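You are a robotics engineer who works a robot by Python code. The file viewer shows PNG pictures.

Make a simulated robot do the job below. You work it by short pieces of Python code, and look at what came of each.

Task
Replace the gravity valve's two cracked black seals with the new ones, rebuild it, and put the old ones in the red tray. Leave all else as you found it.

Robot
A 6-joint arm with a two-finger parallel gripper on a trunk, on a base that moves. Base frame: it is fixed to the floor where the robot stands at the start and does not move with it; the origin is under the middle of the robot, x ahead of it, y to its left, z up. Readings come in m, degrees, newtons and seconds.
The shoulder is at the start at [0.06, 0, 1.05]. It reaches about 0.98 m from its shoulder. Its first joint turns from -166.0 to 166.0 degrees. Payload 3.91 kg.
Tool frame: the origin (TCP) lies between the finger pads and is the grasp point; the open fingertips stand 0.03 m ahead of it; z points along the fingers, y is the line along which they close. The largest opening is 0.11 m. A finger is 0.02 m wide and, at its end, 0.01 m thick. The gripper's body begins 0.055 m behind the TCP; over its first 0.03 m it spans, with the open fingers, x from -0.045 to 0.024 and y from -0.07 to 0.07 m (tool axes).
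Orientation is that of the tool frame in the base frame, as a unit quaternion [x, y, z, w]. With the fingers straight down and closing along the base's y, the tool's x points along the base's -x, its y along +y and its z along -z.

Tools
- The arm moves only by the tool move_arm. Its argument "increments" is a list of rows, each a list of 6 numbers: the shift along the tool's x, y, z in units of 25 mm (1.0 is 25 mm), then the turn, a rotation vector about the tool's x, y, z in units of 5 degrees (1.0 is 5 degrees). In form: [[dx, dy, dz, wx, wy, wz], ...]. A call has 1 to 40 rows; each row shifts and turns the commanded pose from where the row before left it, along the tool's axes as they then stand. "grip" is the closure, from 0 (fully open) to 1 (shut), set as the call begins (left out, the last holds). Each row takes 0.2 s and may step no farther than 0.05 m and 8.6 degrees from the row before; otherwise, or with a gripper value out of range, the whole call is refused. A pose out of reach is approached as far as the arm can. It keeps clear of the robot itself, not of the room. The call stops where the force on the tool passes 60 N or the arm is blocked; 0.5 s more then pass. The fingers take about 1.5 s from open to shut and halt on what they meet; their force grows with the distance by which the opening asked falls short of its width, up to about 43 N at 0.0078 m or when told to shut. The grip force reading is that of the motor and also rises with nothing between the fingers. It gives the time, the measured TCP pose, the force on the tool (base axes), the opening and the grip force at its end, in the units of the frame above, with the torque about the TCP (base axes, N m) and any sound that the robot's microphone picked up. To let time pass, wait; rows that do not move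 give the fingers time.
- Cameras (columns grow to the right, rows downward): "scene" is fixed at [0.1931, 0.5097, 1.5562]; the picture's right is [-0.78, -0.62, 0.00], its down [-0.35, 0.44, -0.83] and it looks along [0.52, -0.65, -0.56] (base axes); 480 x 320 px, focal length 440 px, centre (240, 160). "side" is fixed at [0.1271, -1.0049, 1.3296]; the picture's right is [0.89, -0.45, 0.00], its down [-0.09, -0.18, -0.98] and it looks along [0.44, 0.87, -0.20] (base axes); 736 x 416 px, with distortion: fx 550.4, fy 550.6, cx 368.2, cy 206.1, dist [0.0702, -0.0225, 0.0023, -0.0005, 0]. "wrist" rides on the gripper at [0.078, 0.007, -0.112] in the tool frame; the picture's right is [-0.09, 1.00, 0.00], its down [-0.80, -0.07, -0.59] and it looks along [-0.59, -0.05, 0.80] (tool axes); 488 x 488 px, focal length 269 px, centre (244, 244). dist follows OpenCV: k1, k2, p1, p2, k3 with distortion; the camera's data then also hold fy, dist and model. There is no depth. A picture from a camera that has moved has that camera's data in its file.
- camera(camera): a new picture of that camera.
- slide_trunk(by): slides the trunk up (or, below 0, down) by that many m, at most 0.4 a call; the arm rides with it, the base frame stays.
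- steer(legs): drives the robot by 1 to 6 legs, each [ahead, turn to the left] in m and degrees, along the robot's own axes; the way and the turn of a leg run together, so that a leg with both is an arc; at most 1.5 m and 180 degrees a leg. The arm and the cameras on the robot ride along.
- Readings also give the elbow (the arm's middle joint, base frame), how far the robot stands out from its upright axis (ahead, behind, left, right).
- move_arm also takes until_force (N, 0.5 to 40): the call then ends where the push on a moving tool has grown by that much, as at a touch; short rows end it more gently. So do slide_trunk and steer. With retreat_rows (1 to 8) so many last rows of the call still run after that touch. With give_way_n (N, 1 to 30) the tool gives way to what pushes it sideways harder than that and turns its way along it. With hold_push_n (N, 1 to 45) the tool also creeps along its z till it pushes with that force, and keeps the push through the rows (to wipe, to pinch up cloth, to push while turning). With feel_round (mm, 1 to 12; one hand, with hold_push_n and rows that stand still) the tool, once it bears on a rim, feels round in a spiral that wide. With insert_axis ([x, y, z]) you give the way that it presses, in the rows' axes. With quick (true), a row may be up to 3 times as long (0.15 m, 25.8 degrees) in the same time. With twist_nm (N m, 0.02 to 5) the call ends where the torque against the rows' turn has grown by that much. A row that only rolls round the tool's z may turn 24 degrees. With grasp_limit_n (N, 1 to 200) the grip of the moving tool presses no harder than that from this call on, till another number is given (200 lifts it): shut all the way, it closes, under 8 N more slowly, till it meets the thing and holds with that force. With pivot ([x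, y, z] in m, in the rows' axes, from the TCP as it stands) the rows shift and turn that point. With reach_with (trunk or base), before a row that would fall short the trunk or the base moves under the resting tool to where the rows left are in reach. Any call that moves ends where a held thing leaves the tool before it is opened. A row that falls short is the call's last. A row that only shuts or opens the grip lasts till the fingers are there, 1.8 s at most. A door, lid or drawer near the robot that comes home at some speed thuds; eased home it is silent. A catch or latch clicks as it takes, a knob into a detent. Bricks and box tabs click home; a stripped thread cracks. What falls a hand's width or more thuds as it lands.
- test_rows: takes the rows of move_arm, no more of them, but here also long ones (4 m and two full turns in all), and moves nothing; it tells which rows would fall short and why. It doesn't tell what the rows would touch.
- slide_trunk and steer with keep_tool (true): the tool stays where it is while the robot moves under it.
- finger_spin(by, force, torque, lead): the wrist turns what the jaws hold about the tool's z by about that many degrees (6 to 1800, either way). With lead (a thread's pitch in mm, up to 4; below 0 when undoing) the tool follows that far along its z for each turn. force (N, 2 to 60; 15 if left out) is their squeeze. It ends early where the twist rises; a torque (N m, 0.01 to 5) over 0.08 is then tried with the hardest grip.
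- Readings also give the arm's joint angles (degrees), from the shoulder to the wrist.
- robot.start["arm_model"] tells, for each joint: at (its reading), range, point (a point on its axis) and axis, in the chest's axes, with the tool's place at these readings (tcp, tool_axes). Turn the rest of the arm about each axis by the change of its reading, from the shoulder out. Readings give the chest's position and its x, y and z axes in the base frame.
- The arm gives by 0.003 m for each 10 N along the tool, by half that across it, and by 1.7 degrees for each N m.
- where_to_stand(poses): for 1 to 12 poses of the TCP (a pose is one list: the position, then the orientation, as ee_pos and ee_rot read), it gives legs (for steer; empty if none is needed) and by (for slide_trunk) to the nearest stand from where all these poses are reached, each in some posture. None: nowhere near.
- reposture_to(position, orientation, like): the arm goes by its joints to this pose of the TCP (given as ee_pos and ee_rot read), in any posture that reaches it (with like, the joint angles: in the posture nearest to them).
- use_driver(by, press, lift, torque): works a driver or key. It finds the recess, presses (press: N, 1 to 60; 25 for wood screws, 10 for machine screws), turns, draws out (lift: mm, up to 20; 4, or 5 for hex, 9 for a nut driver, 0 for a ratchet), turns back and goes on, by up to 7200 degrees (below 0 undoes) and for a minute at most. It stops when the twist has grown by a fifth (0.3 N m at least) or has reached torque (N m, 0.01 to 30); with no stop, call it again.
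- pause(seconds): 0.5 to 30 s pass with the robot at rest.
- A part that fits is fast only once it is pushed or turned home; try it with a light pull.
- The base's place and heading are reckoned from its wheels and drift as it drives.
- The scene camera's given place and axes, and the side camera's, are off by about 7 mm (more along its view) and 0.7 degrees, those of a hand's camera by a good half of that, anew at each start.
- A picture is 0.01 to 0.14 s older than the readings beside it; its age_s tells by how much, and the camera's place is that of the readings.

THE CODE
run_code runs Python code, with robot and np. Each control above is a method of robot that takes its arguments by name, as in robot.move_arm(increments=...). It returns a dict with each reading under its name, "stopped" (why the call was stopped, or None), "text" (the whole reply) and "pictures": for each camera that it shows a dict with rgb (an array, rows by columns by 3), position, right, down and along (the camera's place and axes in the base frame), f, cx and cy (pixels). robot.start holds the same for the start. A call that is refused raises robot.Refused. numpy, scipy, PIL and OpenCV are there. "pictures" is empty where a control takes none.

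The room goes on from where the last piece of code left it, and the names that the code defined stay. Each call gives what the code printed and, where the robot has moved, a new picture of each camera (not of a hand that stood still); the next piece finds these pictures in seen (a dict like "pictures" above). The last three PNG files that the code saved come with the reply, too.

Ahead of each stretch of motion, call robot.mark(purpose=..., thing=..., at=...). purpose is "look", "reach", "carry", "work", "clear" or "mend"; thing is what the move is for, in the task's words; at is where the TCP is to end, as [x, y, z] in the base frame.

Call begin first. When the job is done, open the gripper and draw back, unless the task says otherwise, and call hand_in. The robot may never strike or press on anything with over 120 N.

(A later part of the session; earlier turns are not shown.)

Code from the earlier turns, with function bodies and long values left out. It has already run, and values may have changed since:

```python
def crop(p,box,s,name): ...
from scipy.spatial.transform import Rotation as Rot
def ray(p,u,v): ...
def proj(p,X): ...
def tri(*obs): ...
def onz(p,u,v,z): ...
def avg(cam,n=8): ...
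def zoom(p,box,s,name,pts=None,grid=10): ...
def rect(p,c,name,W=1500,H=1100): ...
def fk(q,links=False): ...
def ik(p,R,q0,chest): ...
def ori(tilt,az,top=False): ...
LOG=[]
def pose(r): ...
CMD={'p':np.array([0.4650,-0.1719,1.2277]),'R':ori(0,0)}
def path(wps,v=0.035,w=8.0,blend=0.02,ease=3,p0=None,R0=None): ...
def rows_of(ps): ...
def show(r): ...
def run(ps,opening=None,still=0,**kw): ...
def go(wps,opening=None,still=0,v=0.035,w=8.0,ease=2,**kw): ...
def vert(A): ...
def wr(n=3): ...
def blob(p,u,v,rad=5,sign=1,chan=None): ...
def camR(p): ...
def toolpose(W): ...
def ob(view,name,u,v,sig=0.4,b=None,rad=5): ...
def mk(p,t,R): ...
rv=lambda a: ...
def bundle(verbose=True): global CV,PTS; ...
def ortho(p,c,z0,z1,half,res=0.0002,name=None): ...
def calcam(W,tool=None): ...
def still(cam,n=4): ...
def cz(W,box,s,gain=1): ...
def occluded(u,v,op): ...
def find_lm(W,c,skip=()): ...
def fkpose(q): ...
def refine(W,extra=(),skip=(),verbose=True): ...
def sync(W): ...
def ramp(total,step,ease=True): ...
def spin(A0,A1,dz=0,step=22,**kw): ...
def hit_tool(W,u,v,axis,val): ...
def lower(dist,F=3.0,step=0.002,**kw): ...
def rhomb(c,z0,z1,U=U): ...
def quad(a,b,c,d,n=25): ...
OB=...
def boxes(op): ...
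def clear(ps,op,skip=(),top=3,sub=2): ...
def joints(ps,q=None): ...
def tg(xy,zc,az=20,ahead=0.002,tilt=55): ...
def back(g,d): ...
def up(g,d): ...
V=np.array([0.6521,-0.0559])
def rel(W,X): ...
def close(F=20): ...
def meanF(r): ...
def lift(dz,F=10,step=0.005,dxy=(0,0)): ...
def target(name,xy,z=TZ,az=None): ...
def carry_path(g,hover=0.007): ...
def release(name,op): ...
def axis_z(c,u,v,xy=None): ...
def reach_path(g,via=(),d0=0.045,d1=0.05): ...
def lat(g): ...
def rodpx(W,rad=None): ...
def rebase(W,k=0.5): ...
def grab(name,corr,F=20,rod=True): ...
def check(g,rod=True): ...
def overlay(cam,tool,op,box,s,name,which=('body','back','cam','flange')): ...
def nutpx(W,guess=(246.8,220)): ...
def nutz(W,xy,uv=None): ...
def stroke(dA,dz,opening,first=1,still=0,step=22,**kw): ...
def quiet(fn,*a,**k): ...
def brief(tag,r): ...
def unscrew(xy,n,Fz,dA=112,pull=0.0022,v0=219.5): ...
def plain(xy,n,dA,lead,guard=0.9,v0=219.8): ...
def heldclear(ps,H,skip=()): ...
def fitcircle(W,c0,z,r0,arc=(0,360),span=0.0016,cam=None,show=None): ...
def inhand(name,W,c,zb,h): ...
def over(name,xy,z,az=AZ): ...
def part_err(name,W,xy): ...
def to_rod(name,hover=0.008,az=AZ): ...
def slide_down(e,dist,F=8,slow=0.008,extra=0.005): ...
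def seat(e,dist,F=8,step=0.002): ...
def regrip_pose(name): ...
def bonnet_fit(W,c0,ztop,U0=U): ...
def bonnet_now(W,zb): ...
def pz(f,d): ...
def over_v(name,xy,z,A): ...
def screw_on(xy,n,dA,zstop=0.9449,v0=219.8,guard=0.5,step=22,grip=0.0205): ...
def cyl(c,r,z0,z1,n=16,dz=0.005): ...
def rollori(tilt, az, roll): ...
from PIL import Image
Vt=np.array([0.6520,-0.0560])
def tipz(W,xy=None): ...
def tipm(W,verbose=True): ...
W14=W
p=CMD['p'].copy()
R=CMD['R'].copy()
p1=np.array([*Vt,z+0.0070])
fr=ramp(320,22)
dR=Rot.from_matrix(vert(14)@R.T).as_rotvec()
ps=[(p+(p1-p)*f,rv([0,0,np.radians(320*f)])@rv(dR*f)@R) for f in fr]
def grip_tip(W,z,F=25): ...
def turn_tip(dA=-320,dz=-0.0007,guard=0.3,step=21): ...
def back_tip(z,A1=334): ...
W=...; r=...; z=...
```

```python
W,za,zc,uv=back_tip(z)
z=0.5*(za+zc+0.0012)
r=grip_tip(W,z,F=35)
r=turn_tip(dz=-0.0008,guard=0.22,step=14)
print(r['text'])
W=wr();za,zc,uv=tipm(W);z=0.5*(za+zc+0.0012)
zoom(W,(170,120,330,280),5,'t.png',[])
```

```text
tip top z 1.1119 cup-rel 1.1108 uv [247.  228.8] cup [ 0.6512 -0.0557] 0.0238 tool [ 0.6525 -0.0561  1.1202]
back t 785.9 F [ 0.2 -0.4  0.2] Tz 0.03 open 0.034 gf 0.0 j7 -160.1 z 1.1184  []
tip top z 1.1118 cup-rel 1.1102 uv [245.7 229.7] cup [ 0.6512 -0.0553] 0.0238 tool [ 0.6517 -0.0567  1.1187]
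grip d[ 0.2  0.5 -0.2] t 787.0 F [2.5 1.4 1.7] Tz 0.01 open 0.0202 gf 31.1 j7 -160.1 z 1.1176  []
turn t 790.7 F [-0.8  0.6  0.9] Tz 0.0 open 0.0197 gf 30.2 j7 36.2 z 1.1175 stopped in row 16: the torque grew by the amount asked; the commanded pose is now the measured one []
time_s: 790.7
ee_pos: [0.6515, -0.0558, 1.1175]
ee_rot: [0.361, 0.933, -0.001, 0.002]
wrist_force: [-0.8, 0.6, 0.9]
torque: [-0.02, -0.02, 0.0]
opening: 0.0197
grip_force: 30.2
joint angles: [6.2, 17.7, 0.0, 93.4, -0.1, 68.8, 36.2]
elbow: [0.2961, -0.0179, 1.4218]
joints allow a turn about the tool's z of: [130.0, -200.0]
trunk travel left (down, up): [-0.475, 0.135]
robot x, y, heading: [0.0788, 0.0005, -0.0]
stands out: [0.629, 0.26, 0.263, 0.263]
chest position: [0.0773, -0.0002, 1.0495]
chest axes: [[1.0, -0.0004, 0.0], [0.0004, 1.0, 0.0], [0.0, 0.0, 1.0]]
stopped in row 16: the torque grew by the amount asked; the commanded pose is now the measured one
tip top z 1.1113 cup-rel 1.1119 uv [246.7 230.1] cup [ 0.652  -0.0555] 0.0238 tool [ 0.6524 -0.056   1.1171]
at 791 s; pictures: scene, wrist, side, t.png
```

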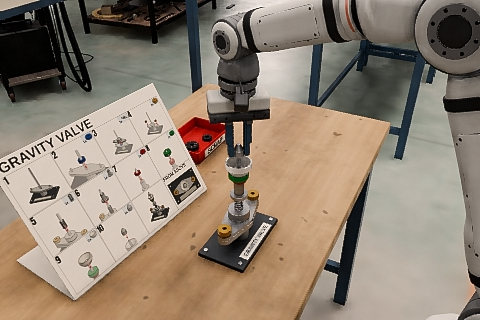

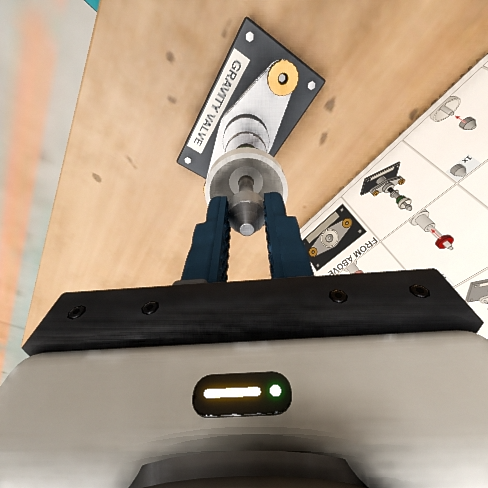

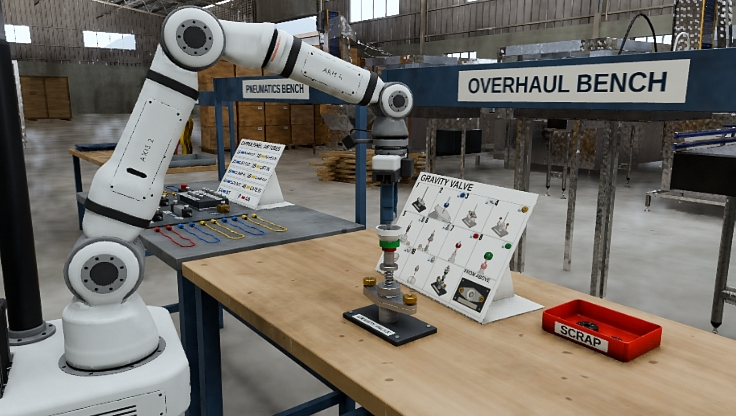

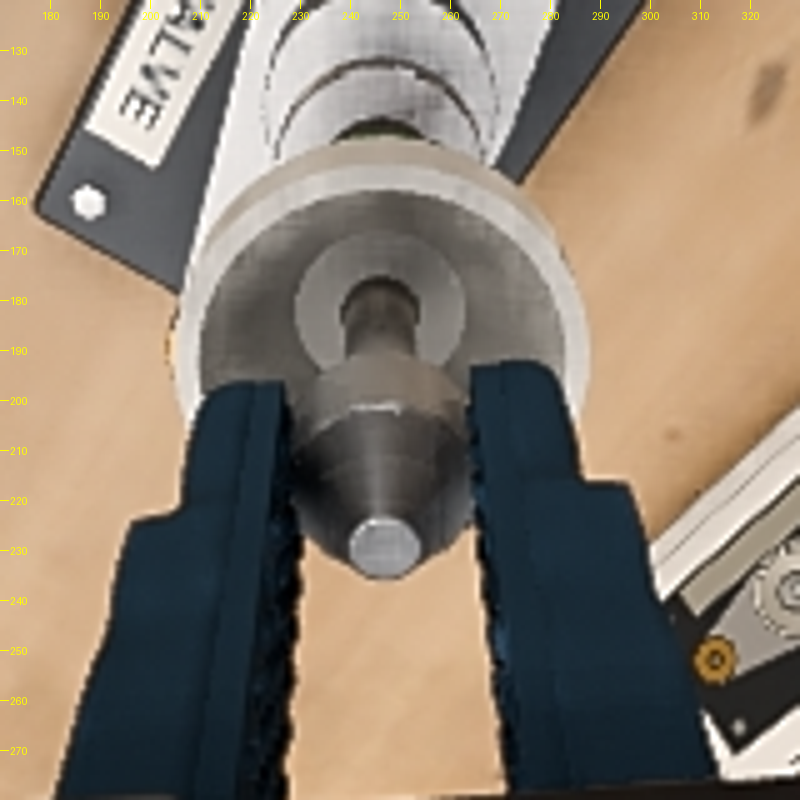

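```python
sync(W)
p=CMD['p'].copy();R=CMD['R'].copy()
ps=[(p,R)]*2+[(p,rv([0,0,np.radians(-2.5*(i+1))])@R) for i in range(16)]
r=run(ps,opening=0,grasp_limit_n=200,twist_nm=0.4)
print(r['text'])
W=wr();za,zc,uv=tipm(W)
zoom(W,(170,120,330,280),5,'t.png',[])
```

```text
t 791.9 p [ 0.6515 -0.0558  1.1175] dp_mm [-0.9  0.2  0.4] dR [ 0.01  0.12 38.84] F [0.4, 0.4, 0.3] T [-0.01, 0.01, -0.01] open 0.0196 gf 42.9 q [6.2, 17.6, 0.0, 93.4, -0.1, 68.8, 37.2] stopped stopped in row 5: the torque grew by the amount asked; the commanded pose is now the measured one
   | joints allow a turn about the tool's z of: [130.0, -210.0]
   | stopped in row 5: the torque grew by the amount asked; the commanded pose is now the measured one
time_s: 791.9
ee_pos: [0.6515, -0.0558, 1.1175]
ee_rot: [0.37, 0.929, -0.001, 0.001]
wrist_force: [0.4, 0.4, 0.3]
torque: [-0.01, 0.01, -0.01]
opening: 0.0196
grip_force: 42.9
joint angles: [6.2, 17.6, 0.0, 93.4, -0.1, 68.8, 37.2]
elbow: [0.2961, -0.0179, 1.4218]
joints allow a turn about the tool's z of: [130.0, -210.0]
trunk travel left (down, up): [-0.475, 0.135]
robot x, y, heading: [0.0788, 0.0005, -0.0]
stands out: [0.63, 0.26, 0.263, 0.263]
chest position: [0.0774, -0.0002, 1.0495]
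chest axes: [[1.0, -0.0004, -0.0001], [0.0004, 1.0, 0.0], [0.0001, 0.0, 1.0]]
stopped in row 5: the torque grew by the amount asked; the commanded pose is now the measured one
tip top z 1.1115 cup-rel 1.1119 uv [246.7 230.2] cup [ 0.6522 -0.0555] 0.0238 tool [ 0.6525 -0.0559  1.1172]
at 792 s; pictures: scene, wrist, side, t.png
```

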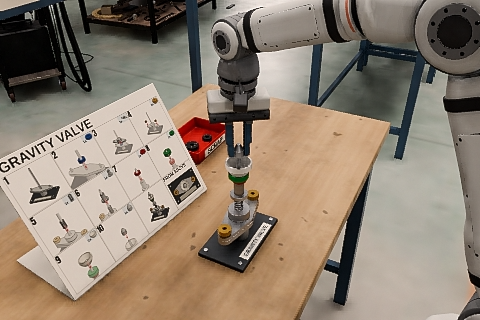

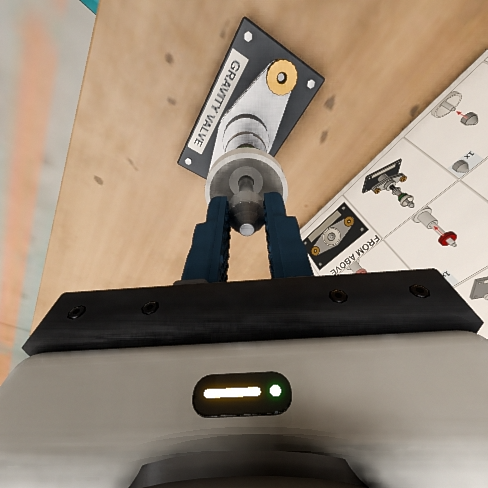

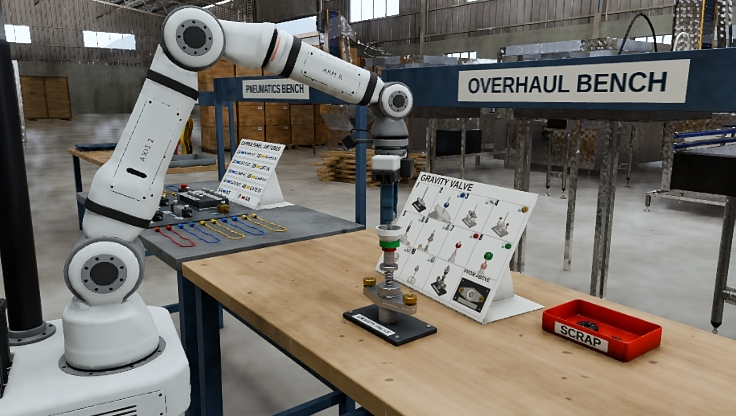

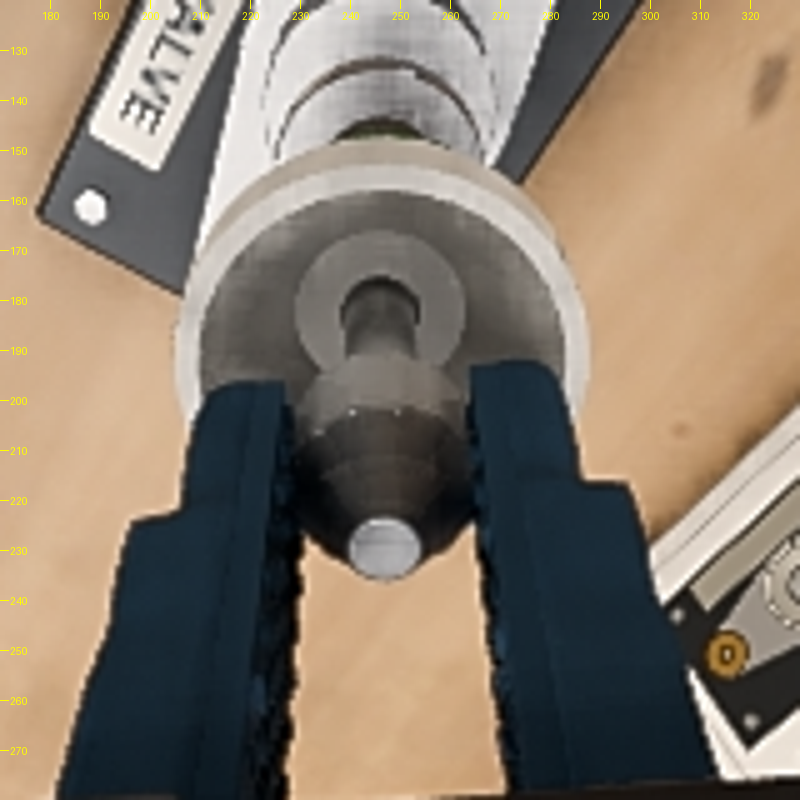

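```python
sync(W)
OB['tip']=cyl(V,0.0105,1.086,1.111)
p=CMD['p'].copy();R=CMD['R'].copy()
end=np.array([0.53,-0.13,1.24])
robot.mark(purpose='clear',thing='gravity valve',at=[float(x) for x in end])
run([],opening=0.045,still=1)
ps=path([(p+[0,0,0.065],R,0.02),(end,R)],v=0.035,ease=3)
clear(ps,0.045);joints(ps)
r=run(ps,opening=0.11)
S=still('side');C=still('scene')
print(robot.start['pictures'].keys())
```

```text
t 792.6 p [ 0.6516 -0.0558  1.1172] dp_mm [-0.9  0.1 -0. ] dR [-0.03  0.1  -0.09] F [-0.1, 0.1, -0.1] T [-0.02, -0.02, -0.03] open 0.0448 gf 0.2 q [6.2, 17.7, 0.0, 93.4, -0.1, 68.8, 37.2] stopped None
   | mean force: [-0.13, -0.08, 0.18]
   | joints allow a turn about the tool's z of: [130.0, -210.0]
clear [('tip', np.float64(11.8), 'ftip-1', 0), ('rod', np.float64(17.2), 'ftip-1', 0), ('cup', np.float64(18.9), 'ftip1', 0), ('green', np.float64(44.5), 'ftip-1', 0), ('red', np.float64(58.0), 'ftip-1', 0)] rows 11
q min [ 6.  0.  0. 88. -0. 69. 25.] max [18. 17.  0. 96. -0. 83. 37.] end [18.  0.  0. 96. -0. 83. 25.] maxstep 3.0 err 0.0
t 795.1 p [ 0.5299 -0.1324  1.239 ] dp_mm [-0.1 -2.4 -1. ] dR [0.19 0.02 0.02] F [-0.1, 0.1, 1.0] T [0.01, -0.04, 0.03] open 0.1099 gf 0.0 q [18.6, 0.3, 0.0, 96.4, 0.0, 83.1, 24.7] stopped None
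   | joints allow a turn about the tool's z of: [140.0, -190.0]
dict_keys(['scene', 'wrist', 'side'])
at 795 s; pictures: scene, wrist, side
```

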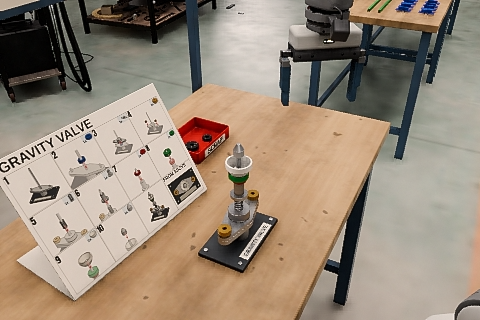

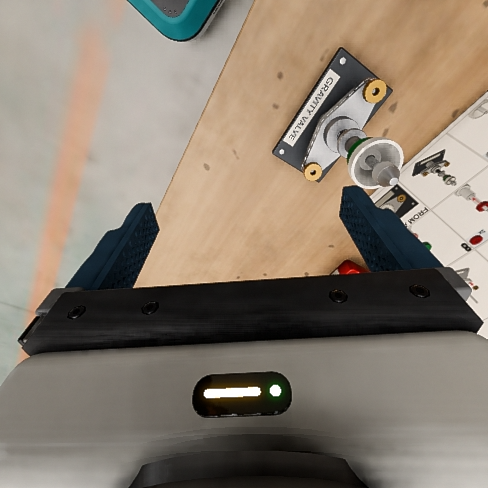

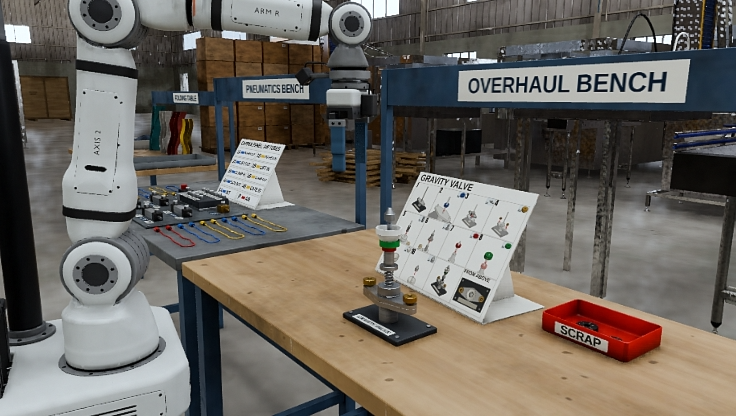

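```python
S0=dict(S);S0['rgb']=robot.start['pictures']['side']['rgb']
C0=dict(C);C0['rgb']=robot.start['pictures']['scene']['rgb']
a=ortho(S0,V,0.85,1.125,0.085,0.0003);b=ortho(S,V,0.85,1.125,0.085,0.0003)
Image.fromarray(np.hstack([np.array(a),np.array(b)])).save('final_side.png')
def crop(im,box,s): return np.array(Image.fromarray(im).crop(box).resize(((box[2]-box[0])*s,(box[3]-box[1])*s),Image.BICUBIC))
Image.fromarray(np.hstack([crop(C0['rgb'],(140,90,330,290),4),crop(C['rgb'],(140,90,330,290),4)])).save('final_scene.png')
Image.fromarray(np.vstack([crop(S0['rgb'],(320,160,720,416),2),crop(S['rgb'],(320,160,720,416),2)])).save('final_all.png')
print([ (r_['time_s'],l) for r_ in LOG for l in r_['text'].split('\n') if 'sound' in l.lower() or 'thud' in l.lower() or 'crack' in l.lower()])
```

```text
[]
at 795 s; pictures: final_side.png, final_scene.png, final_all.png
```

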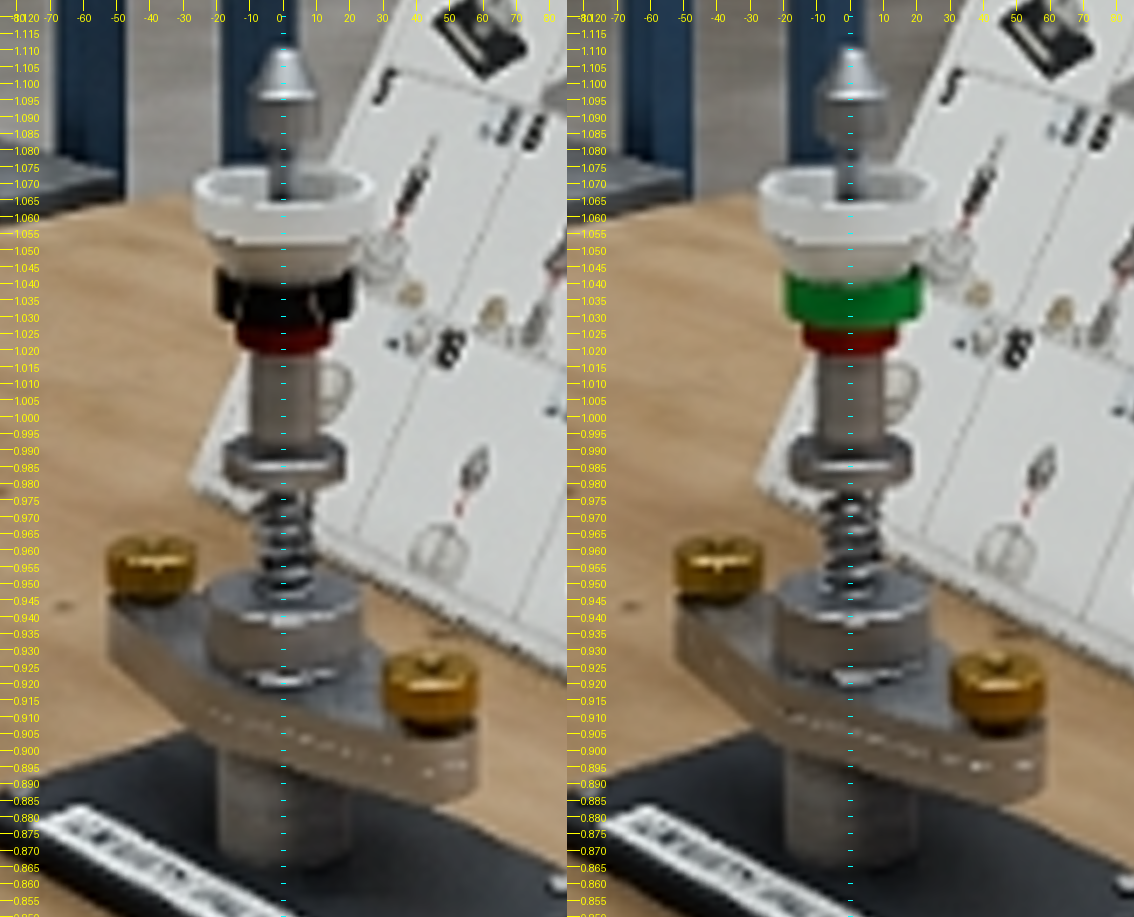

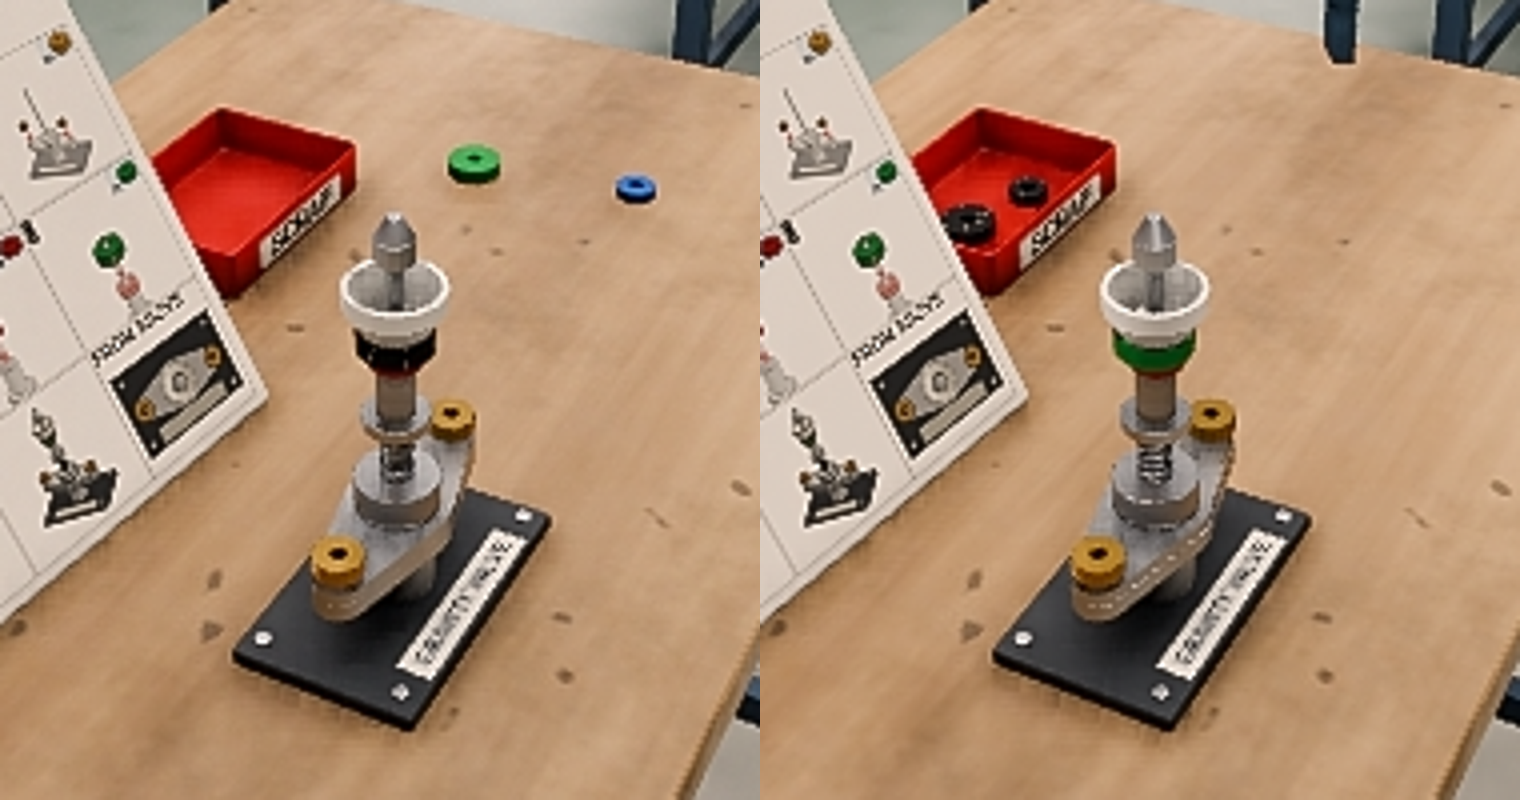

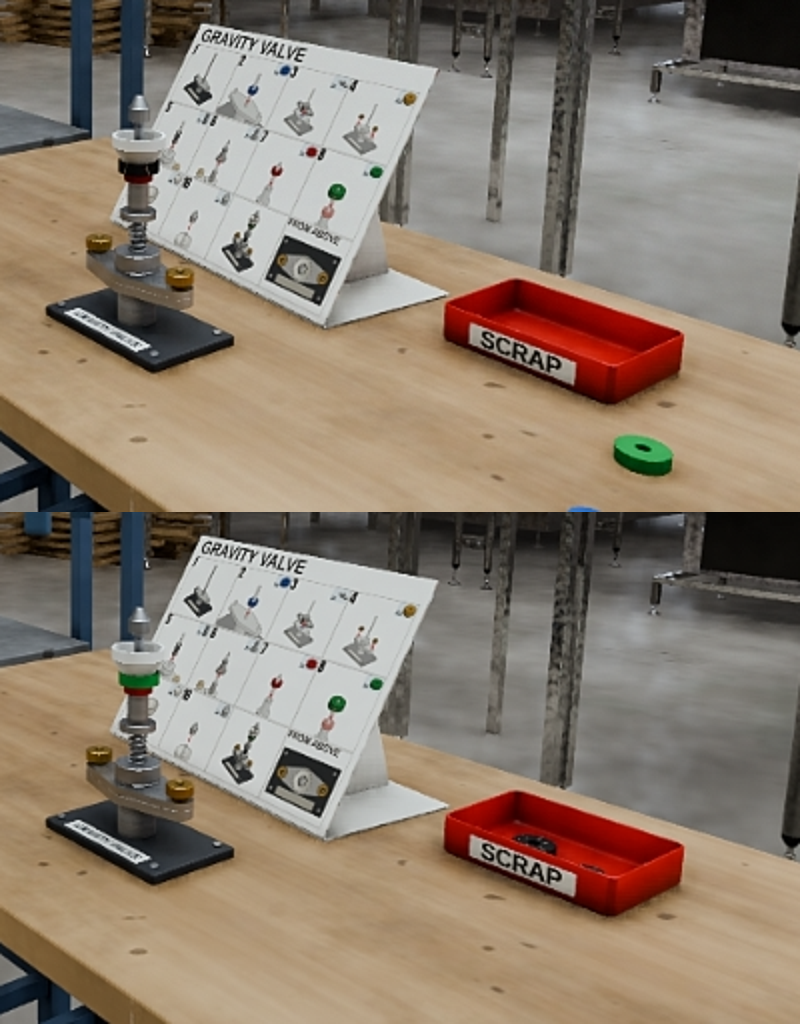

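Request:
hand_in()

```text
Handed in.
```

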